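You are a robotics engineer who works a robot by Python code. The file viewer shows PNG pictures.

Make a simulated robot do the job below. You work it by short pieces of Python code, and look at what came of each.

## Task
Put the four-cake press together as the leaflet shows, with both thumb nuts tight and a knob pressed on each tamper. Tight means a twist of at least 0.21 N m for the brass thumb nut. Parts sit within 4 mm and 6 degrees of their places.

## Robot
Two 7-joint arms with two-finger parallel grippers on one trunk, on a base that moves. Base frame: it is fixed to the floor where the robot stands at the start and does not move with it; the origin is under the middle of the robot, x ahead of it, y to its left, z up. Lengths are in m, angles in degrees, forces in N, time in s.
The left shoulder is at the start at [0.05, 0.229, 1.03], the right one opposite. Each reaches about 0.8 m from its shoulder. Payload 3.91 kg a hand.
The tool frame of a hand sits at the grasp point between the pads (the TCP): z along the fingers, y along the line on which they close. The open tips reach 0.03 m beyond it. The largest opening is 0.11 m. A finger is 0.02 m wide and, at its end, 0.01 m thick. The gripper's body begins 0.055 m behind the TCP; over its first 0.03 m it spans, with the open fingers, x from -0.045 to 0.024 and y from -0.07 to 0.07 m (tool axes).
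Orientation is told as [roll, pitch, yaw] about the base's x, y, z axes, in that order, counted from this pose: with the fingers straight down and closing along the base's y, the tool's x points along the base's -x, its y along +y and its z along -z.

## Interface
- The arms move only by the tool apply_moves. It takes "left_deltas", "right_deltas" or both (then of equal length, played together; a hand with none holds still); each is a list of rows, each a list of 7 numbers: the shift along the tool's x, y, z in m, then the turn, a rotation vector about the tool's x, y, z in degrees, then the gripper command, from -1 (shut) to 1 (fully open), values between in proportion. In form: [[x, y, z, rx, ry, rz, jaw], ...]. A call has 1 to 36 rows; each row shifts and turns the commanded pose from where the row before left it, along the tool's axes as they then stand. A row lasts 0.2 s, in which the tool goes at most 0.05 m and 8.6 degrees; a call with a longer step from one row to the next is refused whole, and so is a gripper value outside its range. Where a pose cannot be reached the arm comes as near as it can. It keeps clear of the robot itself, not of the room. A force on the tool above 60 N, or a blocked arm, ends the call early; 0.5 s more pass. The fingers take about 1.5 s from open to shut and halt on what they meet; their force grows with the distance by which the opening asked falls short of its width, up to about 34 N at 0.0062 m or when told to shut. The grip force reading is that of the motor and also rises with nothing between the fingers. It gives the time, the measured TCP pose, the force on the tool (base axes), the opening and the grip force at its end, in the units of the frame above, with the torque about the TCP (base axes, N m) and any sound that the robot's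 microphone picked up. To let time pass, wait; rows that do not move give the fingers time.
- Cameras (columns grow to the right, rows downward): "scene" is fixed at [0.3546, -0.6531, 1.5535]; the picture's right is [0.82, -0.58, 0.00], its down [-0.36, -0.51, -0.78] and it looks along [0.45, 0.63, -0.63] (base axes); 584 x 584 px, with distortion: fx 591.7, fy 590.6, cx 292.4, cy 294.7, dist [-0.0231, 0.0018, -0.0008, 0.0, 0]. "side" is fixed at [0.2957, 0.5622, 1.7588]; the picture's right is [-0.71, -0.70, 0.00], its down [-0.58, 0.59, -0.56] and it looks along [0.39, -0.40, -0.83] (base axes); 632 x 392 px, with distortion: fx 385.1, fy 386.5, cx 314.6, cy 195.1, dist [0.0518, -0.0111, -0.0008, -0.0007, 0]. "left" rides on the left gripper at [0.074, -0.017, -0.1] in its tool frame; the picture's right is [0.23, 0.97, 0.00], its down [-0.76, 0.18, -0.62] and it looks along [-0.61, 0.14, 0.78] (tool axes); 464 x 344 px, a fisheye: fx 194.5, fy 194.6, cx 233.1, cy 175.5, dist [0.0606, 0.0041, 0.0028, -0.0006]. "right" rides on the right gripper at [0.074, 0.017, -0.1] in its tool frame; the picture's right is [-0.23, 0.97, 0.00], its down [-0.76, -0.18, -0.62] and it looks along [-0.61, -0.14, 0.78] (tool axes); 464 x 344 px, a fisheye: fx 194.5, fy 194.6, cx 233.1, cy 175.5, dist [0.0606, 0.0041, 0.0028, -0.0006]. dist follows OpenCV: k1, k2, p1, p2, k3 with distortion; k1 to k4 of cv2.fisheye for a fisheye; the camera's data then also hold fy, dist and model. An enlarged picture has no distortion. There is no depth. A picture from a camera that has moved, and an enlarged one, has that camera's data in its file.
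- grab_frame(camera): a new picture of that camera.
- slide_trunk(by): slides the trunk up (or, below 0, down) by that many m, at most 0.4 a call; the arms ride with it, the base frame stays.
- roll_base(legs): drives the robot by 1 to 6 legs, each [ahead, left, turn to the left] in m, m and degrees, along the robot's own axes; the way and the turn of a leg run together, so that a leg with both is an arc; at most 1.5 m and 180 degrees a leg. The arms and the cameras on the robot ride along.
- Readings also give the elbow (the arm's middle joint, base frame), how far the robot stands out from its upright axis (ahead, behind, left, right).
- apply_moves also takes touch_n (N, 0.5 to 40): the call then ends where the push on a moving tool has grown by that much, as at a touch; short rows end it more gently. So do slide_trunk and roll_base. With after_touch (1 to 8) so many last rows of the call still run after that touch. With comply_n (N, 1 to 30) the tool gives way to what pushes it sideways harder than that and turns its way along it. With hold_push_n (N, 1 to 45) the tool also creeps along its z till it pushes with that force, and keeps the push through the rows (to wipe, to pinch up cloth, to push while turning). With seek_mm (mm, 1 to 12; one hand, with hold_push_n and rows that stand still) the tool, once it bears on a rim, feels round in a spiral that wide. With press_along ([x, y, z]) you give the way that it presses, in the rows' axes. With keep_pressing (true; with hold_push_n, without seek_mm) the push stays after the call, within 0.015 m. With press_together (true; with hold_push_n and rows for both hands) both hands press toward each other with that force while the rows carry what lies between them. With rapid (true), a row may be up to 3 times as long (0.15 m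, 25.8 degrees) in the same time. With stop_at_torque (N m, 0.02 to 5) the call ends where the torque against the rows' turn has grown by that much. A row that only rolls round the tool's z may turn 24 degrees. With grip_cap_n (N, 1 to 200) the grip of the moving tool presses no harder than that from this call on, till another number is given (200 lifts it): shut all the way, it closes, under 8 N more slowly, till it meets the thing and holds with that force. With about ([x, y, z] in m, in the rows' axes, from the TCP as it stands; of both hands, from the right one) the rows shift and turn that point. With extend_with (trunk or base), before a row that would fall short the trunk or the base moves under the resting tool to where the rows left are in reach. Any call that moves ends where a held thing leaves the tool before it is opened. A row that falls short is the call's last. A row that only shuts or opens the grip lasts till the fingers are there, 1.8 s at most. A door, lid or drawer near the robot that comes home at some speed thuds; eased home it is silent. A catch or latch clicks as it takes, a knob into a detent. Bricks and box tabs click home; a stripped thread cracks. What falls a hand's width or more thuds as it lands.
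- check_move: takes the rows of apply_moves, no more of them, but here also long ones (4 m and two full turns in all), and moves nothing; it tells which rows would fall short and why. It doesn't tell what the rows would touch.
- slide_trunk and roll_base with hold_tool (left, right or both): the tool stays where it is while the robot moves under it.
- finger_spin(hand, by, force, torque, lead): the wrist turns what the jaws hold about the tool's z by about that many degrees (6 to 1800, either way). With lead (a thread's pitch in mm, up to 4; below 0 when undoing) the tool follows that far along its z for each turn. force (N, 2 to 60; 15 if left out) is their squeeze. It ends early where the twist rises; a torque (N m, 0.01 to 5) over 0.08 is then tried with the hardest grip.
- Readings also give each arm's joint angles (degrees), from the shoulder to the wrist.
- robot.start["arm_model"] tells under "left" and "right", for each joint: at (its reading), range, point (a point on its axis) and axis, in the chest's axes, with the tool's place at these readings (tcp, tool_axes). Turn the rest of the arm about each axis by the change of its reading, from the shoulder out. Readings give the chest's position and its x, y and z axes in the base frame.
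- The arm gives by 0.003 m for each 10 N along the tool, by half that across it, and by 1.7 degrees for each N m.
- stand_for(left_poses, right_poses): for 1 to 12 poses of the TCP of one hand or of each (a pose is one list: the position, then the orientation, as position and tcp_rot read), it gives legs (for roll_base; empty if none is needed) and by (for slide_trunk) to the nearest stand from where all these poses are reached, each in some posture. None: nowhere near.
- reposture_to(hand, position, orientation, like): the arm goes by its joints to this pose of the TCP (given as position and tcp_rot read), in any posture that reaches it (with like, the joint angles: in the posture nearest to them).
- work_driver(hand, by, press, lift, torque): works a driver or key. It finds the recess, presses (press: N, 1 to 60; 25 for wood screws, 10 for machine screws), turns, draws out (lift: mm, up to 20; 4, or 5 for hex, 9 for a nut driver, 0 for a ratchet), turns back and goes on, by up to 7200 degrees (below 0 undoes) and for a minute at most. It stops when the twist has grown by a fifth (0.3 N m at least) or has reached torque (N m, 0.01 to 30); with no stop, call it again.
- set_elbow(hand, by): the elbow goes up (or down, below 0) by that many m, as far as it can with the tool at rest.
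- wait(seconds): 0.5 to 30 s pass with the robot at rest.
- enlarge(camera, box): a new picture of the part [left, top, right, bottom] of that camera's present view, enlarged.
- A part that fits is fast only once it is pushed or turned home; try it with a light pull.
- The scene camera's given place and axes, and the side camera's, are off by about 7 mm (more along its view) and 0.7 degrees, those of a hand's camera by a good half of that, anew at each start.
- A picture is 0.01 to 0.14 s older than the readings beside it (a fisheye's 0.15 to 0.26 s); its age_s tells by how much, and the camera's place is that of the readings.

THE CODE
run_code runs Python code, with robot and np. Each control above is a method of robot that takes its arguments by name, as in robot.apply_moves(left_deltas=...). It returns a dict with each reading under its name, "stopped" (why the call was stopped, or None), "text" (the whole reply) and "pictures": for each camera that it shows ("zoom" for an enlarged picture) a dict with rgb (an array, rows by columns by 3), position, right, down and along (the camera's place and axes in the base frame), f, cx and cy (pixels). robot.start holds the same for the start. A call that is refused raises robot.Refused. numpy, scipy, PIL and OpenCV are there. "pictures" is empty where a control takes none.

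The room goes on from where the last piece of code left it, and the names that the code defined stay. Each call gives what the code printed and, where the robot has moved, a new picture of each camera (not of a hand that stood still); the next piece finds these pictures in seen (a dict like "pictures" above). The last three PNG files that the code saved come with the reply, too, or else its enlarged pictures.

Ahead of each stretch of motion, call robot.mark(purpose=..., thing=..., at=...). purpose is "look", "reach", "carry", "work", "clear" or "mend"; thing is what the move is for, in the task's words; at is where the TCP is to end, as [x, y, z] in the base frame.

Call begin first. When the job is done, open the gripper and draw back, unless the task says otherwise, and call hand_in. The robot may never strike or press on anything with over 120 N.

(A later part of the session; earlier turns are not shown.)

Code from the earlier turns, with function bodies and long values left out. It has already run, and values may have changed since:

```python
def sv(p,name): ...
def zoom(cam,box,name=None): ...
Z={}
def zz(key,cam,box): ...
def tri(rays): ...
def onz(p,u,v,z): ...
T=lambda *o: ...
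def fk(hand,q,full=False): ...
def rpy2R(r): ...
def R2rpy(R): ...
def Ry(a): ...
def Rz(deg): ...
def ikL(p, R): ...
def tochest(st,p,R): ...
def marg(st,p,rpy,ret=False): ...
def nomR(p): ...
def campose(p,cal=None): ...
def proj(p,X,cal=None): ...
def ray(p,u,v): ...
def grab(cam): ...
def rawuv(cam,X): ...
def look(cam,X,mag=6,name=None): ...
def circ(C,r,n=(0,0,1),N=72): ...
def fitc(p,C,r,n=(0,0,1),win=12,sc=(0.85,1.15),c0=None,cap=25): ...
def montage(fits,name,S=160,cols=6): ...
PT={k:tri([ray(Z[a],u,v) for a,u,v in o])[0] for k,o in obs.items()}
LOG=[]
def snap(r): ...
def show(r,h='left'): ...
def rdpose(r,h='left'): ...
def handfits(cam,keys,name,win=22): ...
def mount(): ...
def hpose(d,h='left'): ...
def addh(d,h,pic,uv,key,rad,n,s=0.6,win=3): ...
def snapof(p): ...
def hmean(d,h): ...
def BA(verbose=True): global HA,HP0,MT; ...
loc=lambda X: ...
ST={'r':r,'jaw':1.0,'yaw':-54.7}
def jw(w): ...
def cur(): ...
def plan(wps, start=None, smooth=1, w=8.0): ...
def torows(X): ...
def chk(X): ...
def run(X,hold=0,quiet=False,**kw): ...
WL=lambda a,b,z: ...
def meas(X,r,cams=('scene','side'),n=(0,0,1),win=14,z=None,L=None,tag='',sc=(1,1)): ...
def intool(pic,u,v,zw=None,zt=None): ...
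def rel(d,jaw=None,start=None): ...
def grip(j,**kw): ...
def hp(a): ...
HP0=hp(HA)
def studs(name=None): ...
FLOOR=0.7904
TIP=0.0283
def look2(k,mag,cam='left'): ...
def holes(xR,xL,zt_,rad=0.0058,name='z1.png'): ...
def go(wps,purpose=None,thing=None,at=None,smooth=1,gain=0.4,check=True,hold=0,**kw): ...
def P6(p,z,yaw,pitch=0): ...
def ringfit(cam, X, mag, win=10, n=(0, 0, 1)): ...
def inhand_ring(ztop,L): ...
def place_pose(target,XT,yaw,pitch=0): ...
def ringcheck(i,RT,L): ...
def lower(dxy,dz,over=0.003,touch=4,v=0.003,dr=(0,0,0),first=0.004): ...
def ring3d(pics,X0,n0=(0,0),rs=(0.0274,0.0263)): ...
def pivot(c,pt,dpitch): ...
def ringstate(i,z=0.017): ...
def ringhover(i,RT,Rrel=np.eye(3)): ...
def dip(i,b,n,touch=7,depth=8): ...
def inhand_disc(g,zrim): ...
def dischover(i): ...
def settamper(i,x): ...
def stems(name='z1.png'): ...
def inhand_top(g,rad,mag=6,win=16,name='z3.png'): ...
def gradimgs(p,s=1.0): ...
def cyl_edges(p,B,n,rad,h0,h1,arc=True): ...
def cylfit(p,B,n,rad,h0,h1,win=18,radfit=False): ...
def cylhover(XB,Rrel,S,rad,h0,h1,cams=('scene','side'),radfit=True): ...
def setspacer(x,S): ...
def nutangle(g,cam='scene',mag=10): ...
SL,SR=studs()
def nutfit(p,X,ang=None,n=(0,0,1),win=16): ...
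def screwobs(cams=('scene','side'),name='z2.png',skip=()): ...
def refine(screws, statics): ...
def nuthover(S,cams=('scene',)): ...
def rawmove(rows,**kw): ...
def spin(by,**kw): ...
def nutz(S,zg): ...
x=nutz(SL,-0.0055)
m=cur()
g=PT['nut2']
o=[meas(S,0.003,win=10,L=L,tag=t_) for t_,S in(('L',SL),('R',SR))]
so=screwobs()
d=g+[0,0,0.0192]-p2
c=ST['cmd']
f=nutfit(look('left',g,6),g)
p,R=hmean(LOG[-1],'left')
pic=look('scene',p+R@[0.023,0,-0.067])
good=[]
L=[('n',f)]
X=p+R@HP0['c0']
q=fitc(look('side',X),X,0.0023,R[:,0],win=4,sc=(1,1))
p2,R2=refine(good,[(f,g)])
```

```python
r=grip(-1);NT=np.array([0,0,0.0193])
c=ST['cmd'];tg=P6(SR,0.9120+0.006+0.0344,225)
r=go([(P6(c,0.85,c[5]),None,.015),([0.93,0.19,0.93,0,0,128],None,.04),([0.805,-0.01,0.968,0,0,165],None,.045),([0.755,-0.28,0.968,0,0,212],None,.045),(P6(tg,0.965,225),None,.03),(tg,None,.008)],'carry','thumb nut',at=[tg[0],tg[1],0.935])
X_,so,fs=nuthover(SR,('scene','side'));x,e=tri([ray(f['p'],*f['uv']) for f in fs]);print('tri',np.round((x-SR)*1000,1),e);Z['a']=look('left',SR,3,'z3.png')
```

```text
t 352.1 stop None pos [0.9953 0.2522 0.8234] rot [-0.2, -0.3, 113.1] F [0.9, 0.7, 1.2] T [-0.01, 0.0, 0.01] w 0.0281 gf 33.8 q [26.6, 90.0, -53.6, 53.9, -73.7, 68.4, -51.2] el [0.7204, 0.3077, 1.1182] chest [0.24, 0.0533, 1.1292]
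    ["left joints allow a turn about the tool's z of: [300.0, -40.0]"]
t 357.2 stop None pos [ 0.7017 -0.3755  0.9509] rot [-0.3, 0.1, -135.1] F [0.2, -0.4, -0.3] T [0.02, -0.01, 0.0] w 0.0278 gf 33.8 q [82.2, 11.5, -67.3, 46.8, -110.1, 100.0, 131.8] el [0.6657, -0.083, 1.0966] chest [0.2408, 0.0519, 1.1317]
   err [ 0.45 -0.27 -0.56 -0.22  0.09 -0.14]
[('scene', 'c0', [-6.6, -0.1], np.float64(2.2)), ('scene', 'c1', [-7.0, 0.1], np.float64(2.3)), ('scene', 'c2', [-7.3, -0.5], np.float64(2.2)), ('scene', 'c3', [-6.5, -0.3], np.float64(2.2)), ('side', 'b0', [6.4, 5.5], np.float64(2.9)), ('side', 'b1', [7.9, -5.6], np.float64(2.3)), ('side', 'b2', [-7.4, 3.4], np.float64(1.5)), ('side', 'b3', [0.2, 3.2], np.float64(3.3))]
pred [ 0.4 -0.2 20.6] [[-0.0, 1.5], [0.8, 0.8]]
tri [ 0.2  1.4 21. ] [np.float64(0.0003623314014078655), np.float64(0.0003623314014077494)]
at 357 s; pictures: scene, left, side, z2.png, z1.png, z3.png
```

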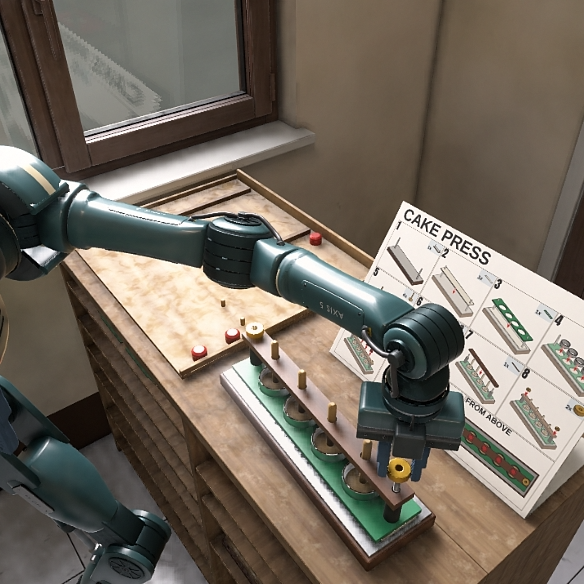

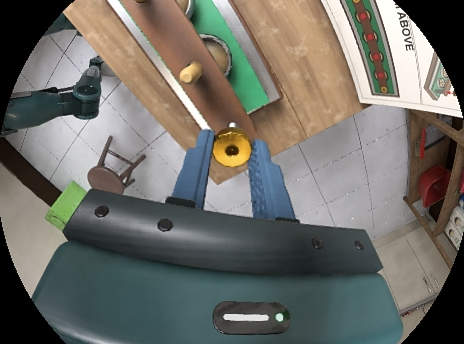

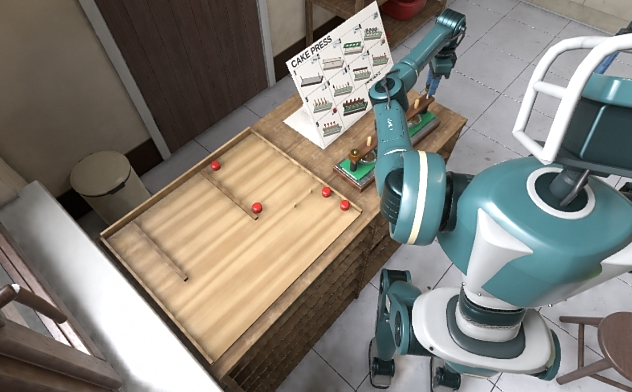

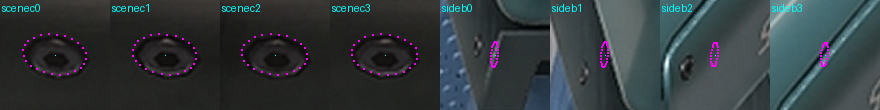

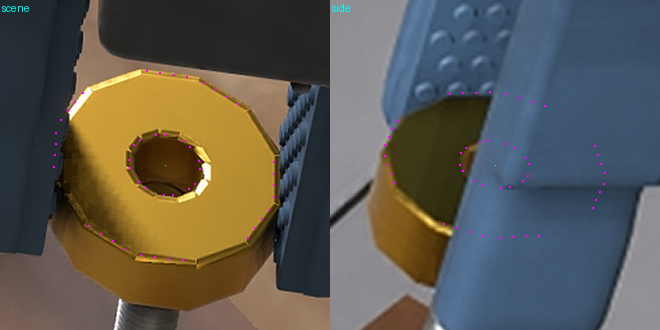

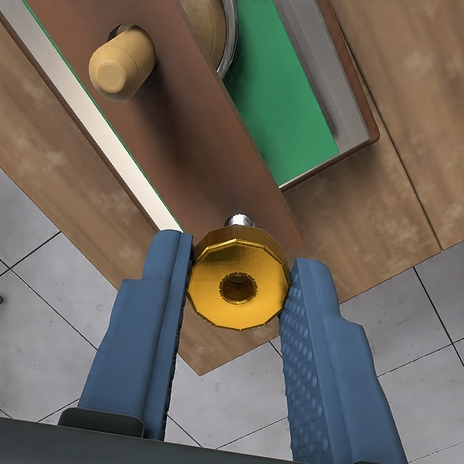

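```python
c=ST['cmd'].copy();z0=cur()[2];c1=c+[-0.0004,-0.0012,-0.003,0.1,-0.05,0];c2=c1.copy();c2[2]=c[2]-0.024
r=go([(c1,None,.002),(c2,None,.0015)],smooth=0,check=False,gain=0.2,touch_n=3);print('went down',z0-cur()[2])
X_,so,fs=nuthover(SR,('scene','side'));x,e=tri([ray(f['p'],*f['uv']) for f in fs]);print('tri',np.round((x-SR)*1000,1),e)
```

```text
["left joints allow a turn about the tool's z of: [300.0, -40.0]", "stopped in row 13 (left hand): the force on the tool changed by as much as was asked; the commanded pose now lies on the row's line, as far along as the tool got"]
t 360.2 stop stopped in row 13 (left hand): the force on the tool changed by as much as was asked; the commanded pose now lies on the row's line, as far along as the tool got pos [ 0.7018 -0.3767  0.9339] rot [0.2, 0.2, -135.1] F [-0.9, -0.4, -1.3] T [-0.02, -0.02, -0.02] w 0.0278 gf 34.2 q [80.7, 11.5, -67.9, 47.0, -110.8, 98.1, 131.9] el [0.6652, -0.0804, 1.0862] chest [0.2409, 0.0518, 1.1317]
   err [ 0.71  0.57 -0.01  0.23  0.16 -0.06]
went down 0.017386160569834663
[('scene', 'c0', [-2.3, 0.6], np.float64(2.1)), ('scene', 'c1', [-0.5, 1.6], np.float64(2.0)), ('scene', 'c2', [-0.3, 1.5], np.float64(2.1)), ('scene', 'c3', [-1.7, 0.8], np.float64(2.2)), ('side', 'b0', [6.4, 6.4], np.float64(3.1)), ('side', 'b1', [-6.4, 6.5], np.float64(2.5)), ('side', 'b2', [-7.3, 1.7], np.float64(1.6)), ('side', 'b3', [-0.1, 3.4], np.float64(3.2))]
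pred [ 0.6 -0.8  3.2] [[1.0, 0.1], [1.2, -0.8]]
tri [ 0.8 -0.1  3.7] [np.float64(0.00013097074486317716), np.float64(0.00013097074486314024)]
at 360 s; pictures: scene, left, side, z2.png, z1.png
```

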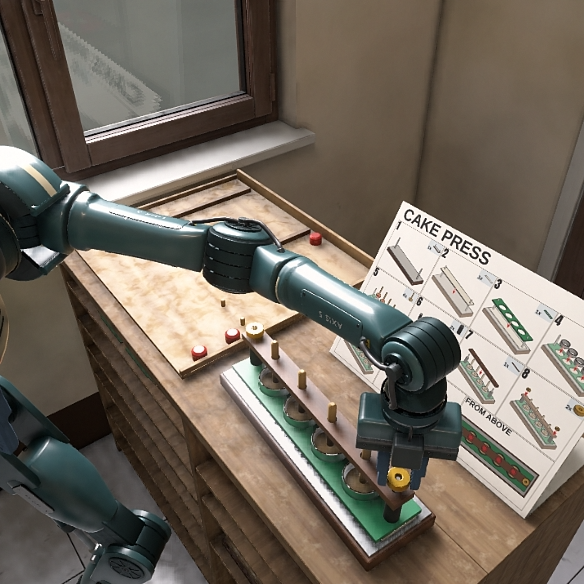

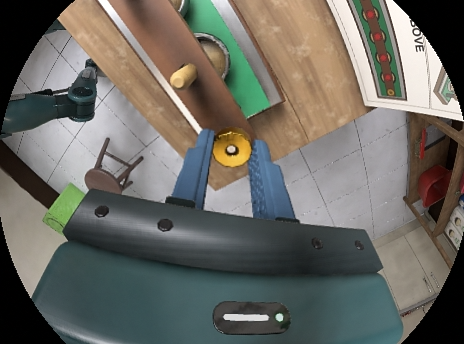

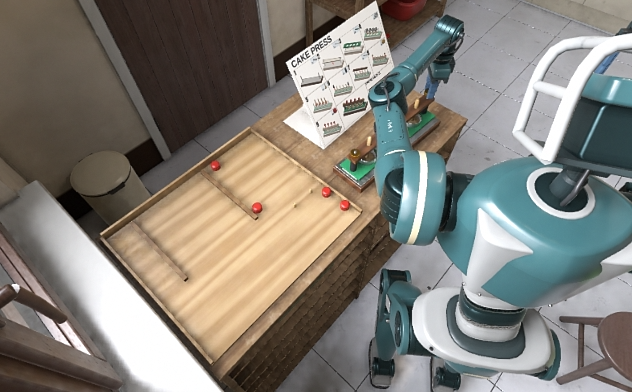

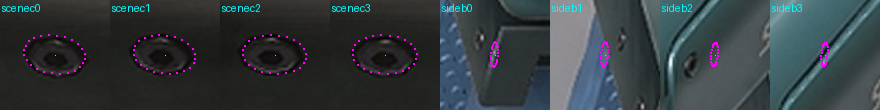

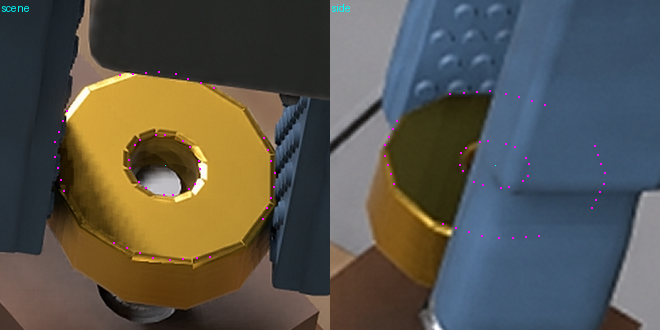

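```python
R=rpy2R(ST['cmd'][3:]);d=R.T@np.array([-0.0006,0,0]);z0=cur()[2]
robot.mark(purpose='work',thing='thumb nut',at=[float(SR[0]),float(SR[1]),0.925])
rows=[[d[0],d[1],0,0,0,0,-1],[0,0,0,0,0,0,-1]]+[[0,0,0,0,0,a,-1] for a in [12]+[22]*12+[12]]
r=rawmove(rows,hold_push_n=4,stop_at_torque=0.15);print('went down',z0-cur()[2])
x=nutz(SR,cur()[2]-0.0193-SR[2])
```

```text
t 364.1 stop None pos [ 0.7018 -0.3763  0.9282] rot [-0.2, 0.0, -63.0] F [-0.4, 2.7, 3.9] T [0.02, 0.07, 0.02] w 0.0273 gf 34.1 q [85.8, 13.0, -82.8, 46.8, -97.1, 91.7, -154.9] el [0.6743, -0.0778, 1.1135] chest [0.2406, 0.0523, 1.1317]
    ["left joints allow a turn about the tool's z of: [10.0, -330.0]"]
went down 0.006117242316592164
nut top [ 0.9 -0.8 -3. ] 0.8 [(np.int64(12), np.float64(1.2)), (np.int64(6), np.float64(3.9))]
at 364 s; pictures: scene, left, side, z1.png
```

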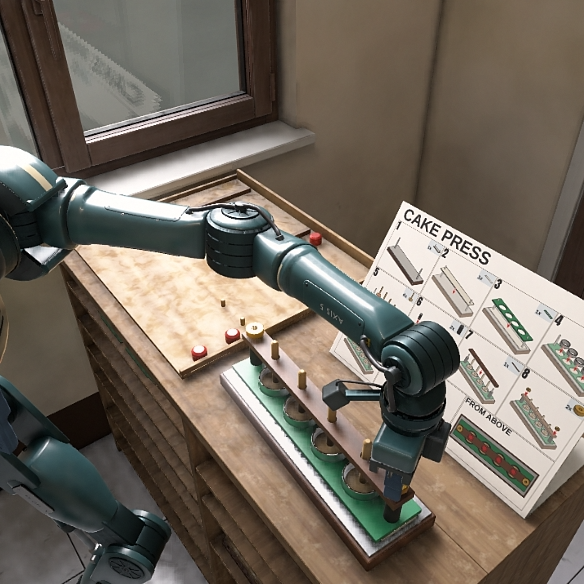

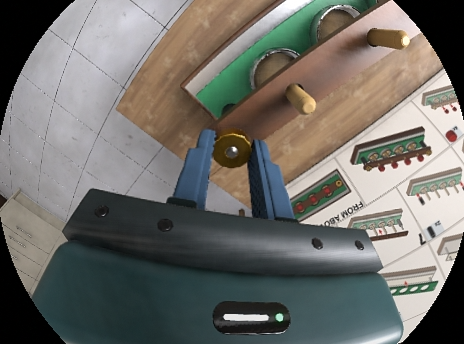

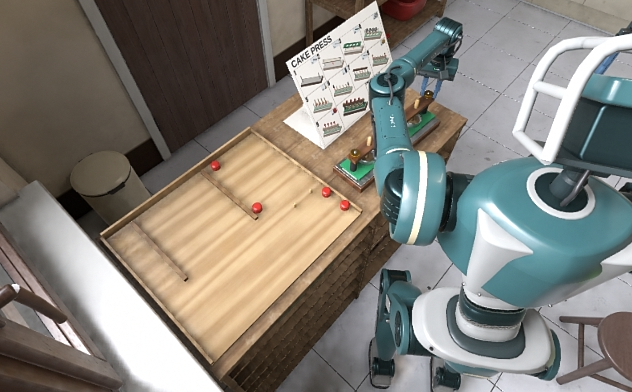

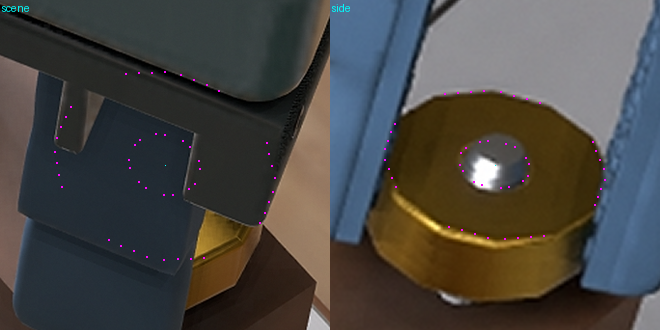

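```python
JO=jw(0.039)
def stroke(back=270,fwd=270,step=22.5,tq=0.12,shift=(0,0,0)):
    R=rpy2R(cur()[3:]);d=R.T@np.array(shift);nb=int(np.ceil(back/23));nf=int(np.ceil(fwd/step))
    rows=[[0,0,0,0,0,0,JO]]+[[*(d if i==0 else (0,0,0)),0,0,-back/nb,JO] for i in range(nb)]+[[0,0,0,0,0,0,-1]]+[[0,0,0.00125*fwd/nf/360,0,0,fwd/nf,-1]]*nf
    z0=cur()[2];r=rawmove(rows,stop_at_torque=tq);print('went down',round((z0-cur()[2])*1000,2));return r
def nutz1(S,zg,cam='side'):
    X=S+[0,0,zg];f=nutfit(look(cam,X,10),X,win=12);o,d=ray(f['p'],*f['uv']);t=(S-o)[:2]@d[:2]/(d[:2]@d[:2]);x=o+t*d;montage([(cam,f)],'z1.png',S=330);print('nut top',np.round((x-S)*1000,2),f['ang'],round(f['q'],1));return x[2]-S[2]
zn=nutz1(SR,-0.0026)
r=stroke(shift=(0,0.0005,0.001));zn=nutz1(SR,zn-0.0009)
if not r['stopped']: r=stroke();zn=nutz1(SR,zn-0.0009)
```

```text
nut top [-0.02 -0.01 -2.68] 9 3.9
t 370.6 stop None pos [ 0.702  -0.3773  0.9263] rot [0.0, -0.3, -63.0] F [3.2, -2.3, 1.0] T [0.08, 0.03, 0.05] w 0.0273 gf 33.8 q [86.0, 13.1, -84.4, 47.0, -96.2, 90.6, -154.5] el [0.6731, -0.0774, 1.1141] chest [0.2412, 0.0537, 1.1338]
    ["left joints allow a turn about the tool's z of: [10.0, -330.0]"]
went down 1.87
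nut top [-0.09 -0.04 -3.71] 6 3.9
t 377.3 stop None pos [ 0.7011 -0.3763  0.9242] rot [0.0, -0.2, -63.0] F [1.9, -2.5, 0.0] T [0.07, -0.02, 0.01] w 0.0273 gf 34.4 q [86.1, 13.2, -84.3, 47.2, -96.0, 90.9, -154.5] el [0.6705, -0.0769, 1.1087] chest [0.2408, 0.0527, 1.1311]
    ["left joints allow a turn about the tool's z of: [10.0, -330.0]"]
went down 2.23
nut top [-0.13 -0.06 -4.66] 9 3.9
at 377 s; pictures: scene, left, side, z1.png
```

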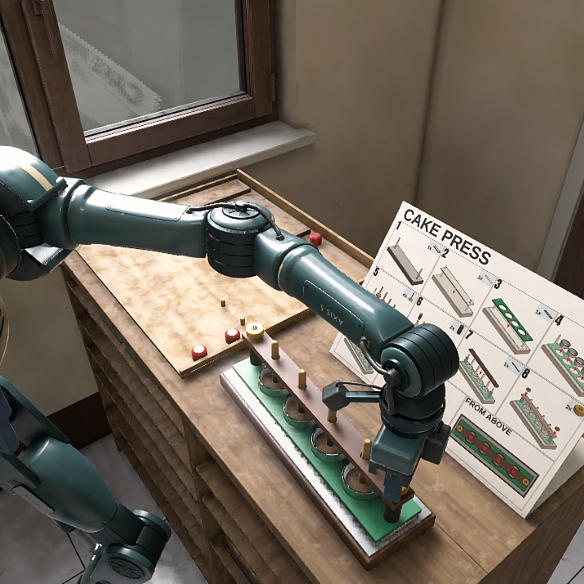

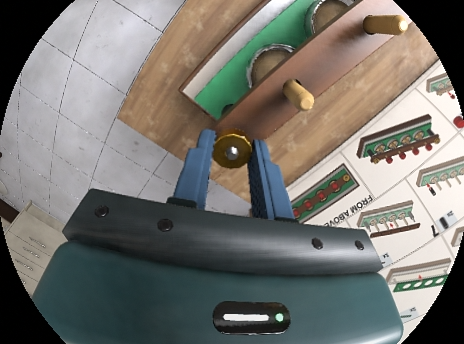

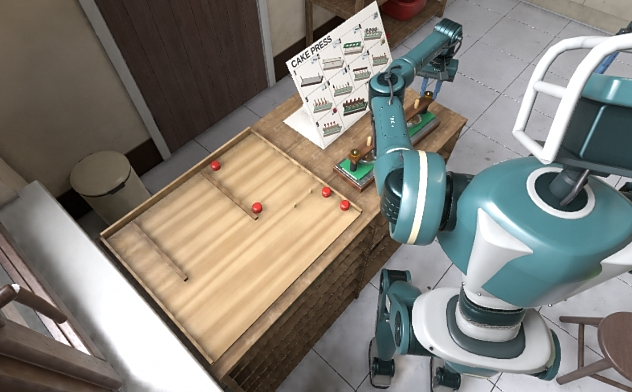

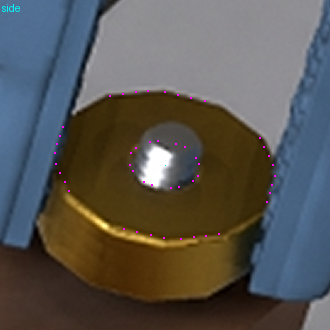

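```python
r=stroke(shift=(0.0003,-0.0004,0.0015));zn=nutz1(SR,zn-0.0009)
if not r['stopped']:
    r=stroke(step=13,tq=0.12);zn=nutz1(SR,zn-0.0007)
```

```text
t 383.8 stop None pos [ 0.7013 -0.3766  0.9241] rot [-0.1, -0.2, -62.8] F [-0.6, 0.3, -0.6] T [-0.01, 0.04, 0.06] w 0.0273 gf 34.3 q [86.2, 13.1, -84.7, 46.9, -95.7, 90.6, -154.4] el [0.6775, -0.0779, 1.1094] chest [0.2406, 0.0529, 1.1315]
    ["left joints allow a turn about the tool's z of: [10.0, -330.0]"]
went down 0.09
nut top [-0.07 -0.03 -5.61] 6 4.1
t 392.6 stop None pos [ 0.7017 -0.3756  0.9243] rot [0.0, 0.0, -63.2] F [-0.2, 1.1, -0.8] T [-0.06, 0.0, 0.0] w 0.0273 gf 33.5 q [86.8, 13.2, -85.2, 47.1, -95.2, 90.9, -154.6] el [0.6739, -0.0767, 1.1093] chest [0.2414, 0.0527, 1.1271]
    ["left joints allow a turn about the tool's z of: [10.0, -330.0]"]
went down -0.35
nut top [ 0.07  0.03 -6.25] 6 4.1
at 393 s; pictures: scene, side, z1.png
```

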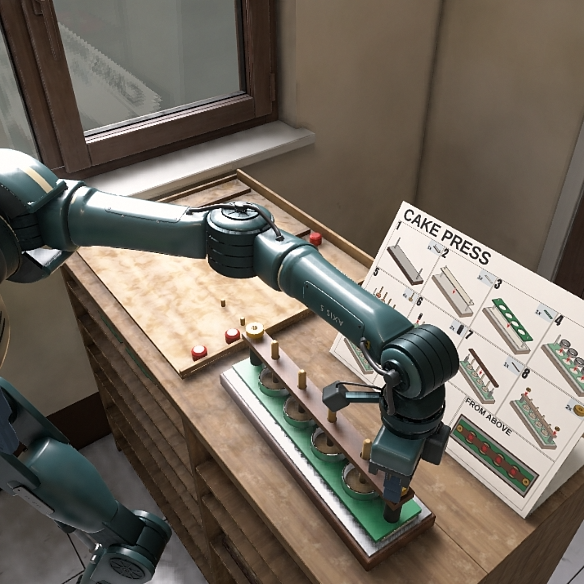

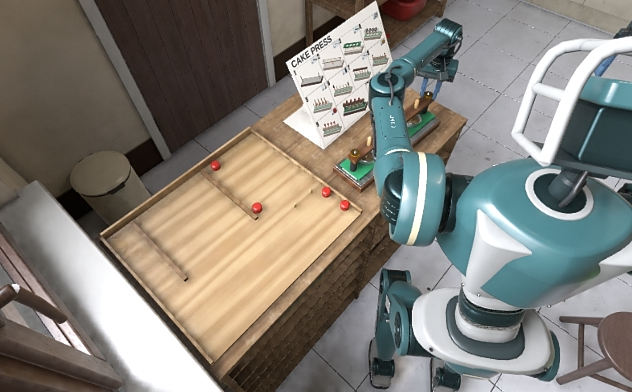

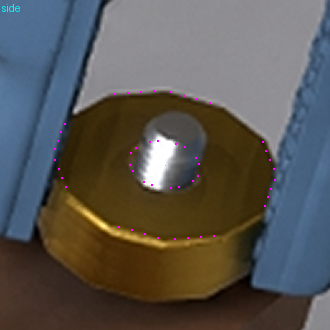

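```python
r=stroke(back=180,fwd=180,step=7,tq=0.12);zn=nutz1(SR,-0.0065)
```

```text
t 401.9 stop stopped in row 22 (left hand): the torque grew by the amount asked; the commanded pose is now the measured one pos [ 0.7007 -0.3774  0.9244] rot [-0.4, -0.1, 39.0] F [-0.8, -0.4, -0.4] T [-0.04, 0.01, -0.09] w 0.0273 gf 34.2 q [86.5, 13.1, -84.3, 47.3, -96.0, 91.1, -52.3] el [0.6751, -0.0744, 1.1129] chest [0.2412, 0.0528, 1.1272]
    ["left joints allow a turn about the tool's z of: [120.0, -220.0]", 'stopped in row 22 (left hand): the torque grew by the amount asked; the commanded pose is now the measured one']
went down -0.56
nut top [ 0.37  0.16 -6.45] 18 1.9
at 402 s; pictures: scene, left, side, z1.png
```

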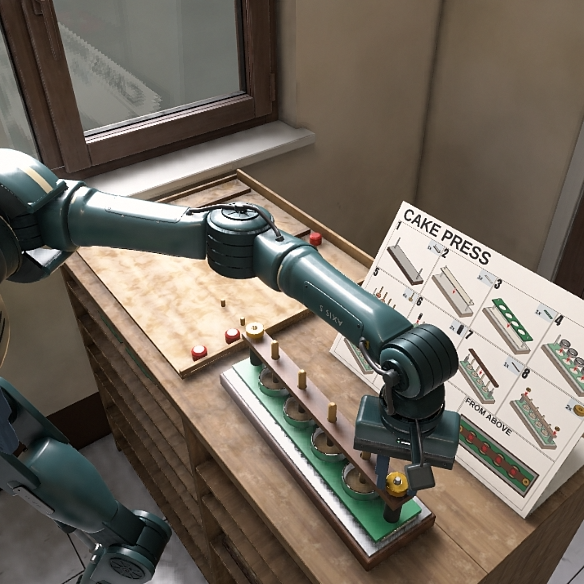

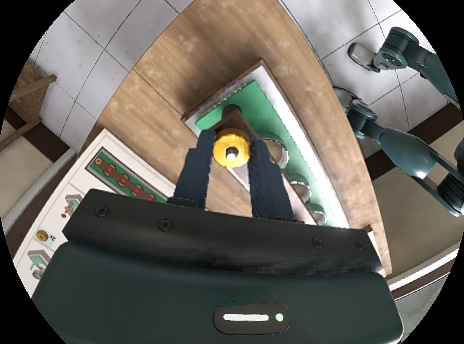

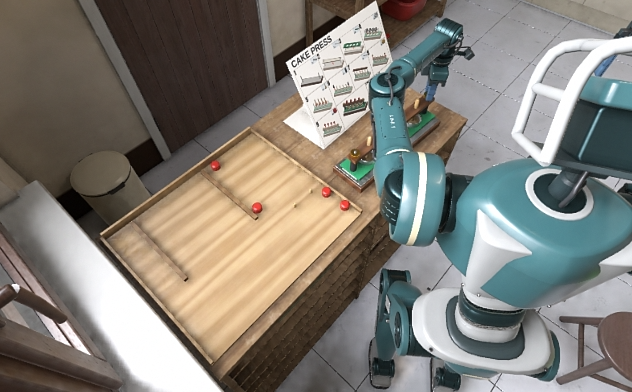

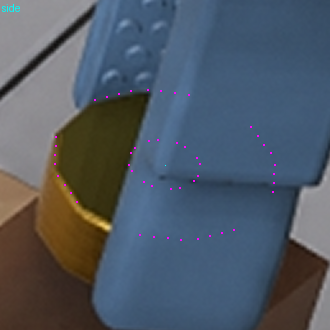

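```python
r=rawmove([[0,0,0,0,0,2,-1]]*6,stop_at_torque=0.42)
fa=nutfit(look('left',SR+[0,0,-0.0065],6),SR+[0,0,-0.0065]);print('nut angle',fa['ang']);montage([('n',fa)],'z1.png',S=300)
```

```text
t 403.4 stop None pos [ 0.7006 -0.3772  0.9244] rot [-0.3, -0.1, 27.6] F [-3.5, 1.1, -0.1] T [0.02, -0.04, 0.1] w 0.0273 gf 33.5 q [86.6, 13.2, -84.6, 47.4, -95.7, 91.0, -63.7] el [0.6751, -0.0744, 1.1129] chest [0.2409, 0.0529, 1.1271]
    ["left joints allow a turn about the tool's z of: [100.0, -240.0]"]
nut angle 6
at 403 s; pictures: scene, left, side, z1.png
```

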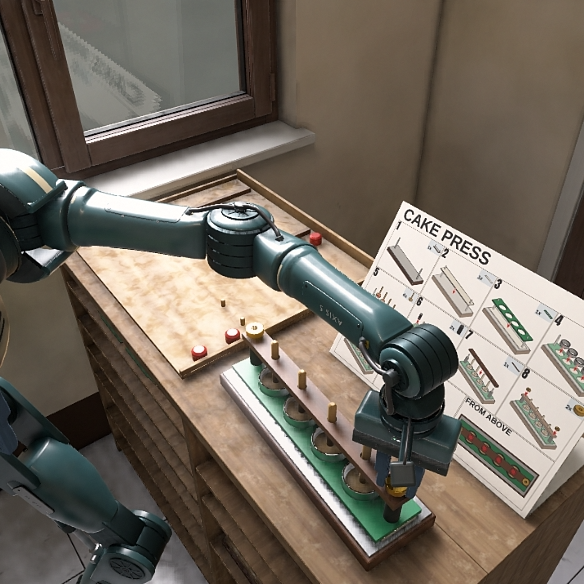

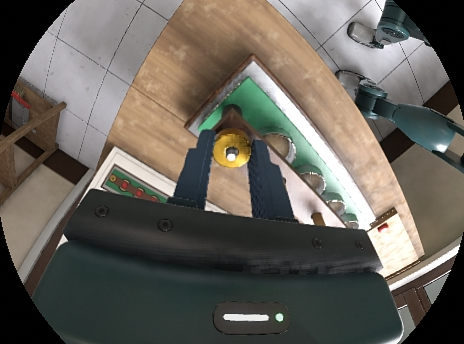

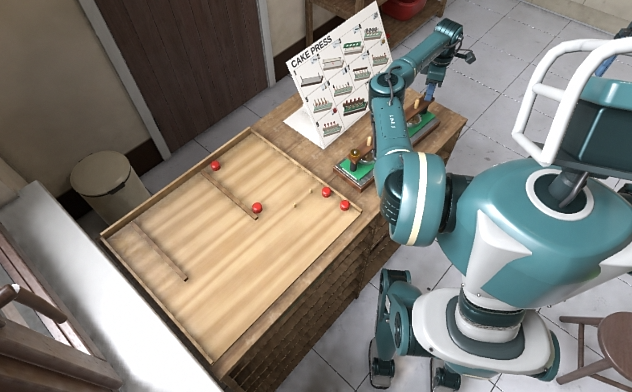

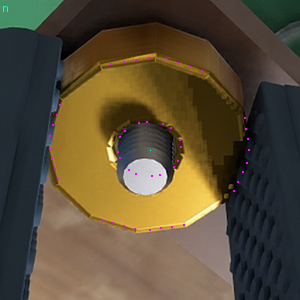

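```python
r=rawmove([[0,0,0,0,0,2.5,-1]]*12,stop_at_torque=0.24)
Z['a']=look('left',SR+[0,0,-0.0065],6,'z1.png')
```

```text
t 406.1 stop None pos [ 0.701  -0.3764  0.9257] rot [-0.2, 0.0, -2.2] F [-3.2, 2.8, -0.5] T [-0.01, 0.0, 0.19] w 0.0273 gf 34.0 q [86.8, 13.4, -85.1, 47.5, -95.1, 90.7, -93.5] el [0.678, -0.0764, 1.1118] chest [0.241, 0.0532, 1.1271]
    ["left joints allow a turn about the tool's z of: [70.0, -270.0]"]
at 406 s; pictures: scene, left, side, z1.png
```

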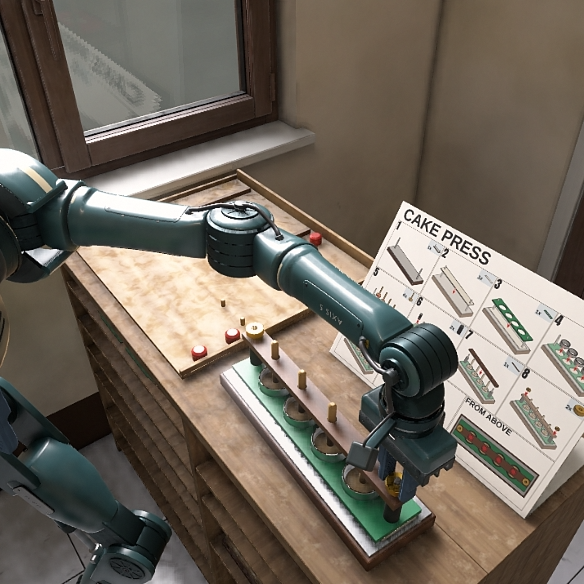

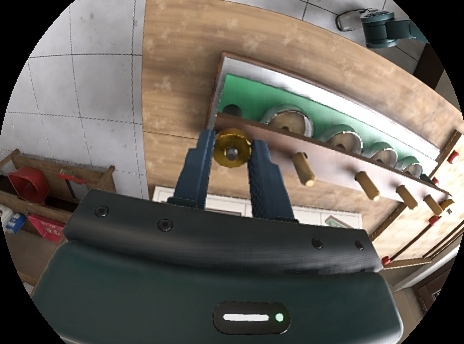

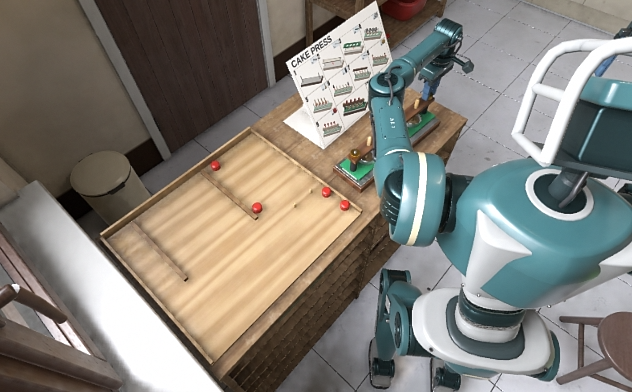

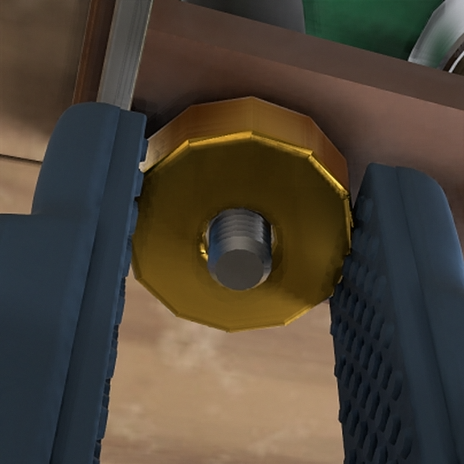

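```python
r=rawmove([[0,0,0,0,0,3.8,-1]]*10,stop_at_torque=0.22)
Z['a']=look('left',SR+[0,0,-0.0065],6,'z1.png')
```

```text
t 408.4 stop None pos [ 0.7015 -0.3761  0.9253] rot [-0.1, 0.0, -40.2] F [-1.1, 5.8, -0.1] T [0.09, 0.15, 0.24] w 0.0273 gf 34.3 q [87.1, 13.3, -85.9, 47.3, -94.4, 90.6, -131.5] el [0.6749, -0.0743, 1.1114] chest [0.2408, 0.053, 1.1271]
    ["left joints allow a turn about the tool's z of: [40.0, -300.0]"]
at 408 s; pictures: scene, left, side, z1.png
```

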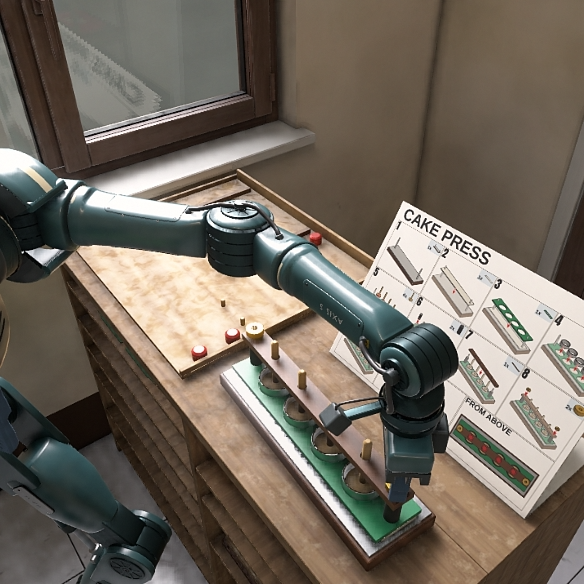

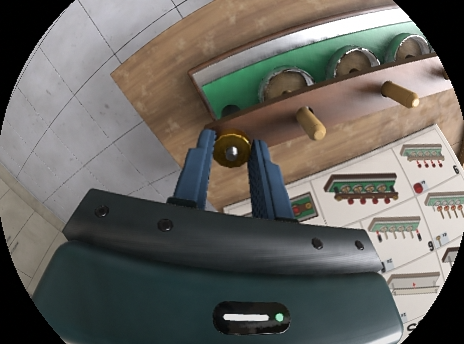

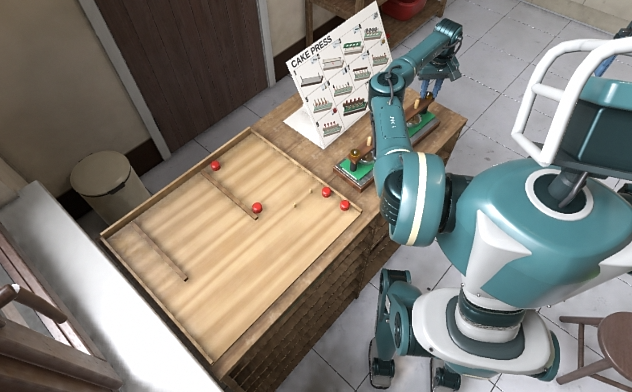

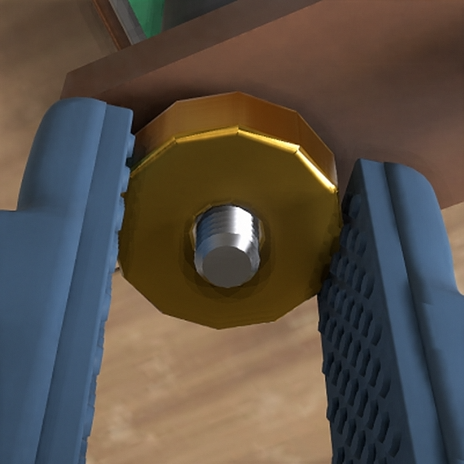

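```python
R=rpy2R(cur()[3:]);d=R.T@np.array([-0.0001,0.0007,0])
r=rawmove([[d[0],d[1],0,0,0,4,-1]]+[[0,0,0,0,0,4,-1]]*7,stop_at_torque=0.2)
Z['a']=look('left',SR+[0,0,-0.0065],6,'z1.png');zn=nutz1(SR,-0.0067)
```

```text
t 410.3 stop None pos [ 0.7019 -0.3757  0.9253] rot [0.0, -0.1, -72.0] F [0.8, 4.5, 0.4] T [0.01, -0.03, 0.32] w 0.0273 gf 33.9 q [87.3, 13.5, -86.5, 47.7, -94.0, 90.3, -163.2] el [0.675, -0.0742, 1.1145] chest [0.2408, 0.0529, 1.1271]
    ["left joints allow a turn about the tool's z of: [0.0, -330.0]"]
nut top [ 0.17  0.07 -6.76] 24 3.8
at 410 s; pictures: scene, left, side, z1.png
```

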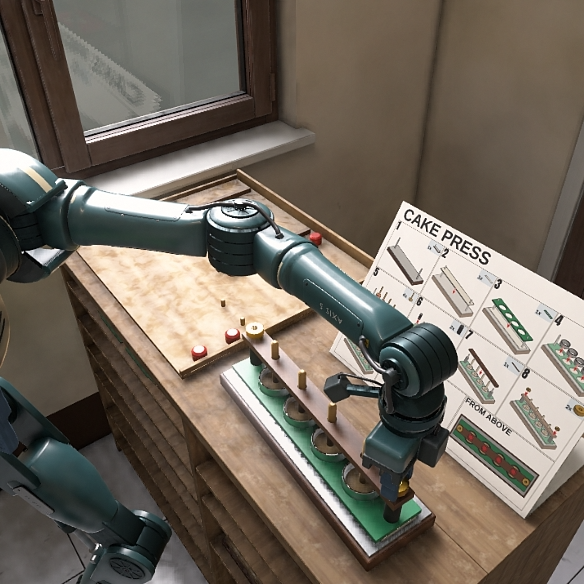

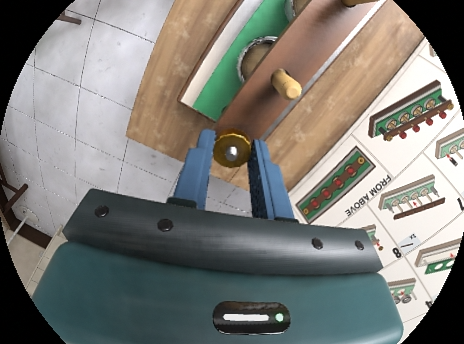

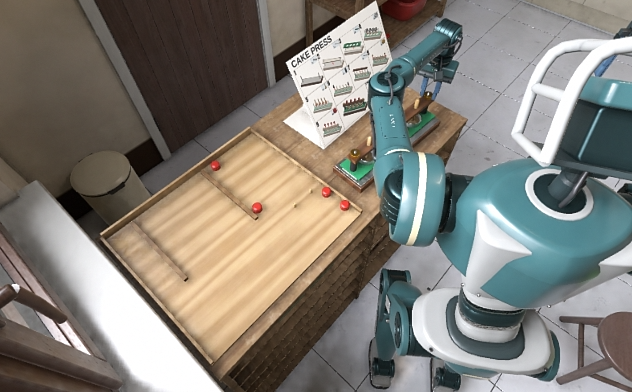

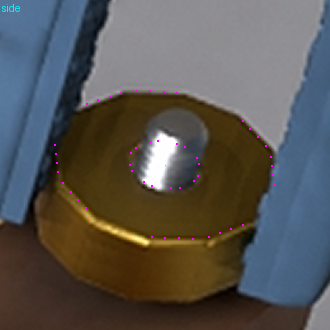

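```python
robot.mark(purpose='clear',thing='thumb nut',at=[0.702,-0.375,0.965]);r=grip(jw(0.042))
m=cur();m[5]=(m[5]+180)%360-180;ST['yaw']=m[5];ST['cmd']=m.copy();c=m;g=PT['k3'];ZK=FLOOR+0.004+TIP
r=go([(P6(c,0.965,c[5]+8),None,.025),([0.755,-0.25,0.972,0,0,-25],None,.045),([0.80,0.03,0.95,0,0,40],None,.045),(P6(g+[0,-0.01,0],0.875,90),None,.045),(P6(g,0.85,92),None,.025),(P6(g,ZK,92),None,.012)],'reach','knob')
def protr(S,tag,L):
    out=[]
    for cm in('scene','side'):
        p=look(cm,S-[0,0,0.004],12);fs=fitc(p,S,0.003,win=5,sc=(1,1));X=S-[0,0,0.0067];fn=nutfit(p,X,win=10);L+= [(tag+cm,fs),(tag+cm,fn)];out.append((fs,fn))
    a=tri([ray(o[0]['p'],*o[0]['uv']) for o in out]);b=tri([ray(o[1]['p'],*o[1]['uv']) for o in out]);print(tag,'stud',np.round((a[0]-S)*1000,2),'nut',np.round((b[0]-S)*1000,2),'z nut',round(b[0][2],5))
L=[];protr(SL,'L',L);protr(SR,'R',L);montage(L,'z1.png',cols=4,S=230);TS=stems('z2.png')
```

```text
t 411.7 stop None pos [ 0.7015 -0.3769  0.9252] rot [0.1, 0.0, -72.7] F [-0.4, -0.9, 0.2] T [-0.03, -0.03, -0.02] w 0.0419 gf 0.1 q [87.3, 13.4, -86.5, 47.5, -94.0, 90.2, -163.8] el [0.675, -0.0742, 1.1145] chest [0.2408, 0.0526, 1.1271]
    ["left joints allow a turn about the tool's z of: [120.0, -220.0]"]
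t 417.4 stop None pos [0.833  0.2533 0.821 ] rot [-0.1, 0.2, 92.2] F [0.0, 0.4, 0.0] T [-0.02, 0.01, 0.01] w 0.0419 gf 0.1 q [78.9, 118.1, -106.1, 103.7, -90.8, 63.5, -48.0] el [0.6155, 0.4096, 1.1455] chest [0.2409, 0.0525, 1.1249]
   err [-2.02  1.11 -1.64 -0.03  0.18  0.12]
L stud [-0.24 -0.45  0.4 ] nut [-0.3  -0.38 -6.6 ] z nut 0.90514
R stud [-0.14 -0.09  0.11] nut [-0.32  0.23 -6.7 ] z nut 0.90524
t0 [ 0.7112 -0.0927  0.9227] miss [0.2 0.2]
t1 [ 0.7085 -0.1671  0.9227] miss [0.1 0.1]
t2 [ 0.7057 -0.2408  0.9227] miss [0. 0.]
t3 [ 0.7039 -0.316   0.9226] miss [0.2 0.2]
[[-0.1 -0.1]
 [-0.4 -0.5]
 [-0.9 -0.2]
 [-0.2 -1.5]]
at 417 s; pictures: scene, left, side, z1.png, z2.png
```

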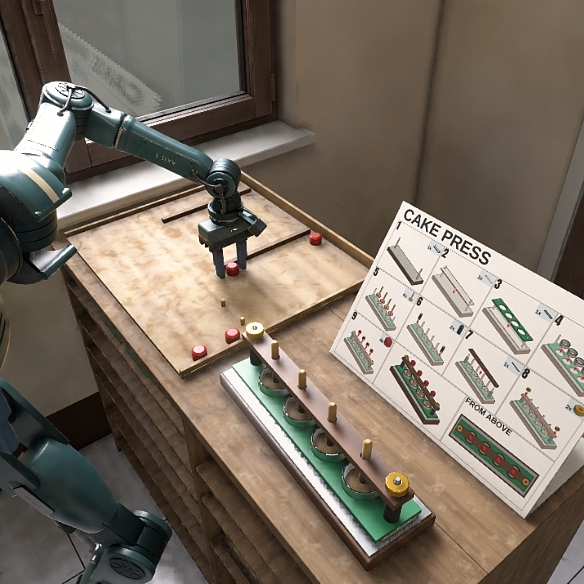

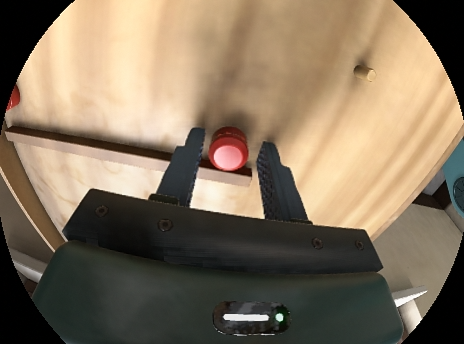

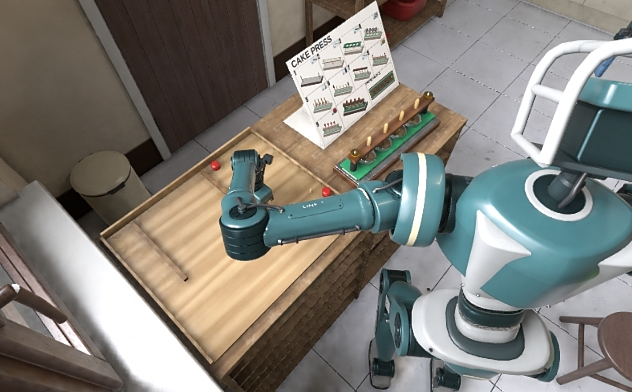

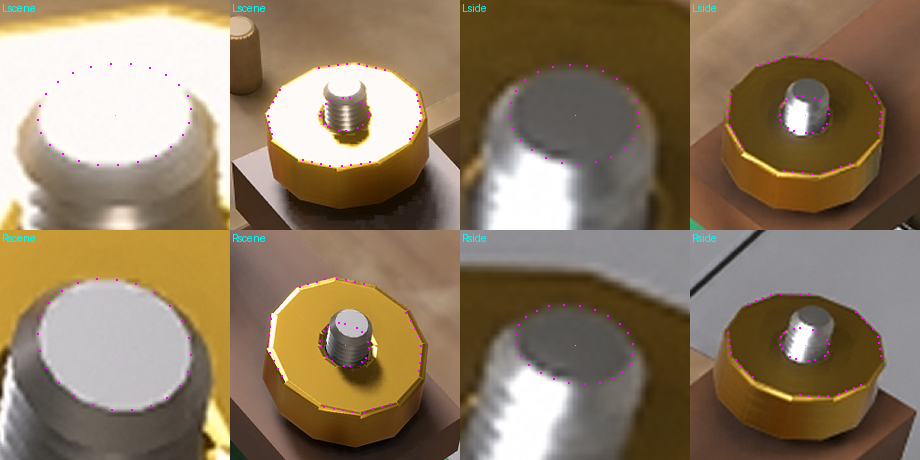

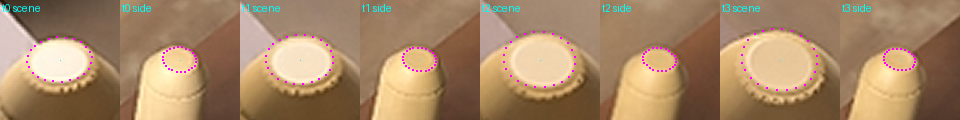

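```python
def knobtop(g,name='z3.png'):
    f=fitc(look('left',g,5),g,0.0096,win=14,sc=(0.97,1.03));montage([('k',f)],name,S=220);p,R=hmean(LOG[-1],'left');pp,RR=hpose(LOG[-1])
    o,d=ray(f['p'],*f['uv']);o=RR.T@(o-pp);d=RR.T@d;o=p+R@o;d=R@d;x=o+d*(g[2]-o[2])/d[2];xt=R.T@(x-p);print('knob in tool',xt,'reading',R.T@(g-p));return xt,R
xt,R=knobtop(g);d=R@(xt*[0.7,1,0]);c=ST['cmd']
r=go([(c+np.r_[d[:2],0.001,0,0,0],None,.004)],smooth=0,check=False,gain=0.2);r=grip(-1)
KT,R=knobtop(g);Rrel=R.T@rpy2R([0,0,cur()[5]]);KB=KT*[0.6,0,1]+Rrel[:,2]*0.0214
c=ST['cmd'];S=np.array(TS[3]);tg=place_pose(S+[0,0,0.006],KB,100)
r=go([(P6(c,0.85,c[5]),None,.015),([0.82,0.17,0.93,0,0,94],None,.04),([0.785,-0.03,0.975,0,0,97],None,.045),([0.745,-0.26,0.978,0,0,100],None,.045),(P6(tg,0.975,100),None,.025),(tg,None,.008)],'carry','knob',at=tg[:3]-[0,0,0.018])
x_,B_,fs=cylhover(KB,Rrel,S,0.0138,0.002,0.014)
```

```text
knob in tool [ 0.0003 -0.0027  0.0094] reading [ 0.0012 -0.002   0.0094]
    ["left joints allow a turn about the tool's z of: [120.0, -220.0]"]
t 418.0 stop None pos [0.835  0.2545 0.8221] rot [-0.1, 0.2, 92.2] F [-1.1, -0.7, -0.1] T [0.01, 0.01, 0.01] w 0.0419 gf 0.0 q [78.9, 117.8, -105.8, 103.1, -90.5, 63.8, -48.4] el [0.613, 0.4111, 1.144] chest [0.241, 0.0525, 1.1249]
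   err [-0.86  1.18 -0.46 -0.02  0.09  0.05]
t 418.8 stop None pos [0.835  0.2543 0.8222] rot [-0.1, 0.2, 92.2] F [0.1, 1.0, -0.1] T [-0.03, -0.03, 0.01] w 0.0263 gf 34.3 q [78.9, 117.8, -105.8, 103.1, -90.5, 63.8, -48.4] el [0.613, 0.4111, 1.144] chest [0.2409, 0.0525, 1.1249]
knob in tool [ 0.0001 -0.0001  0.011 ] reading [0.0013 0.0011 0.011 ]
    ["left joints allow a turn about the tool's z of: [190.0, -150.0]"]
t 423.5 stop None pos [ 0.704  -0.3164  0.9599] rot [0.1, 0.0, 99.9] F [0.5, -0.2, -0.1] T [0.0, -0.01, 0.03] w 0.0263 gf 34.0 q [87.2, 27.1, -80.9, 69.9, -95.0, 96.5, 17.0] el [0.7235, -0.0181, 1.1192] chest [0.2401, 0.0529, 1.1284]
   err [-0.5  -0.48 -1.4   0.11  0.04 -0.13]
pred [-0.6 -0.5  4.6] tri [ 1.5 -0.1  4.9] 0.9 [([0.6, -0.1], np.float64(13.18), np.float64(2.22)), ([2.6, -0.9], np.float64(13.59), np.float64(3.57))]
at 423 s; pictures: scene, left, side, z3.png, z1.png
```

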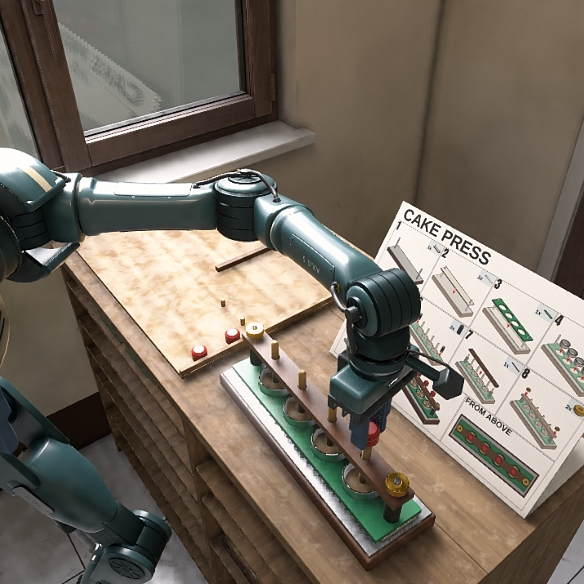

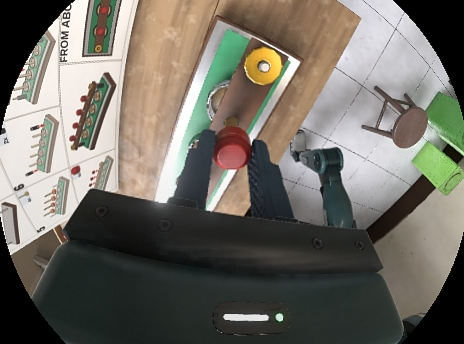

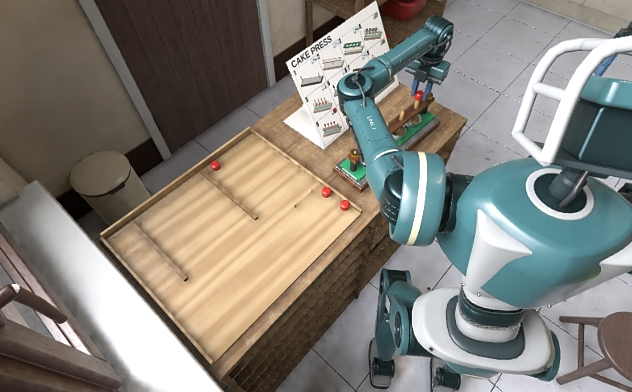

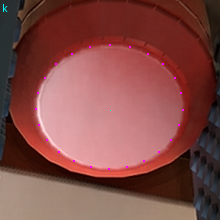

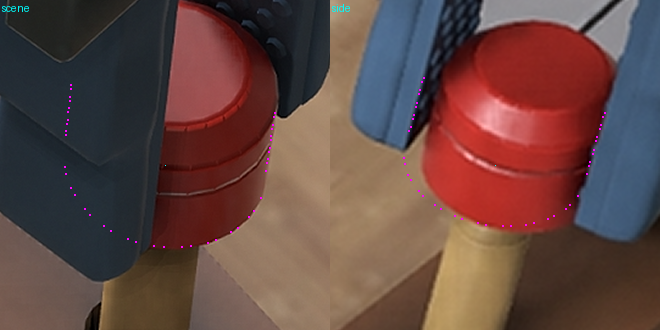

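```python
def knobhover(S,KT,Rrel,KB):
    p,R=hmean(LOG[-1],'left');so=screwobs();n=-(R@Rrel)[:,2];X=p+R@KT
    good=[f for f in so if f['q']>(1.55 if f['p']['cam']=='scene' else 2.9) and np.abs(f['d']).max()<6.9]
    p2,R2=refine(good,[]);fs=[fitc(look(cm,X,10),X,0.0096,n,win=9,sc=(1,1)) for cm in('scene','side')];montage([(f['p']['cam'],f) for f in fs],'z1.png',S=300)
    x,e=tri([ray(f['p'],*f['uv']) for f in fs]);b1=x-0.0214*n;b2=p2+R2@KB
    print('bottom by top face',np.round((b1-S)*1000,1),np.round(e[0]*1000,1),'by screws',np.round((b2-S)*1000,1),len(good),'by reading',np.round((p+R@KB-S)*1000,1));return b1,b2
b1,b2=knobhover(S,KT,Rrel,KB)
```

```text
[('scene', 'b0', [-2.7, -0.6], np.float64(2.4)), ('scene', 'b1', [-3.0, -0.5], np.float64(2.1)), ('scene', 'b2', [-3.0, -0.1], np.float64(2.0)), ('scene', 'b3', [-1.4, -3.5], np.float64(1.9)), ('side', 'c0', [-0.4, 0.3], np.float64(4.8)), ('side', 'c1', [-0.4, 0.2], np.float64(4.7)), ('side', 'c2', [-0.3, 0.3], np.float64(4.5)), ('side', 'c3', [-0.3, 0.5], np.float64(4.7))]
hand shift mm [-0.21  0.45  0.02] res [ 0.3 -0.2  0.5 -0.3  0.4 -0.6 -0.7  1.6  0.1  0.2  0.1  0.3  0.1  0.2  0.1  0.1]
bottom by top face [-0.8 -0.1  5.5] 0.1 by screws [-0.8 -0.1  4.6] 8 by reading [-0.6 -0.5  4.6]
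at 423 s; pictures: z2.png, z1.png
```

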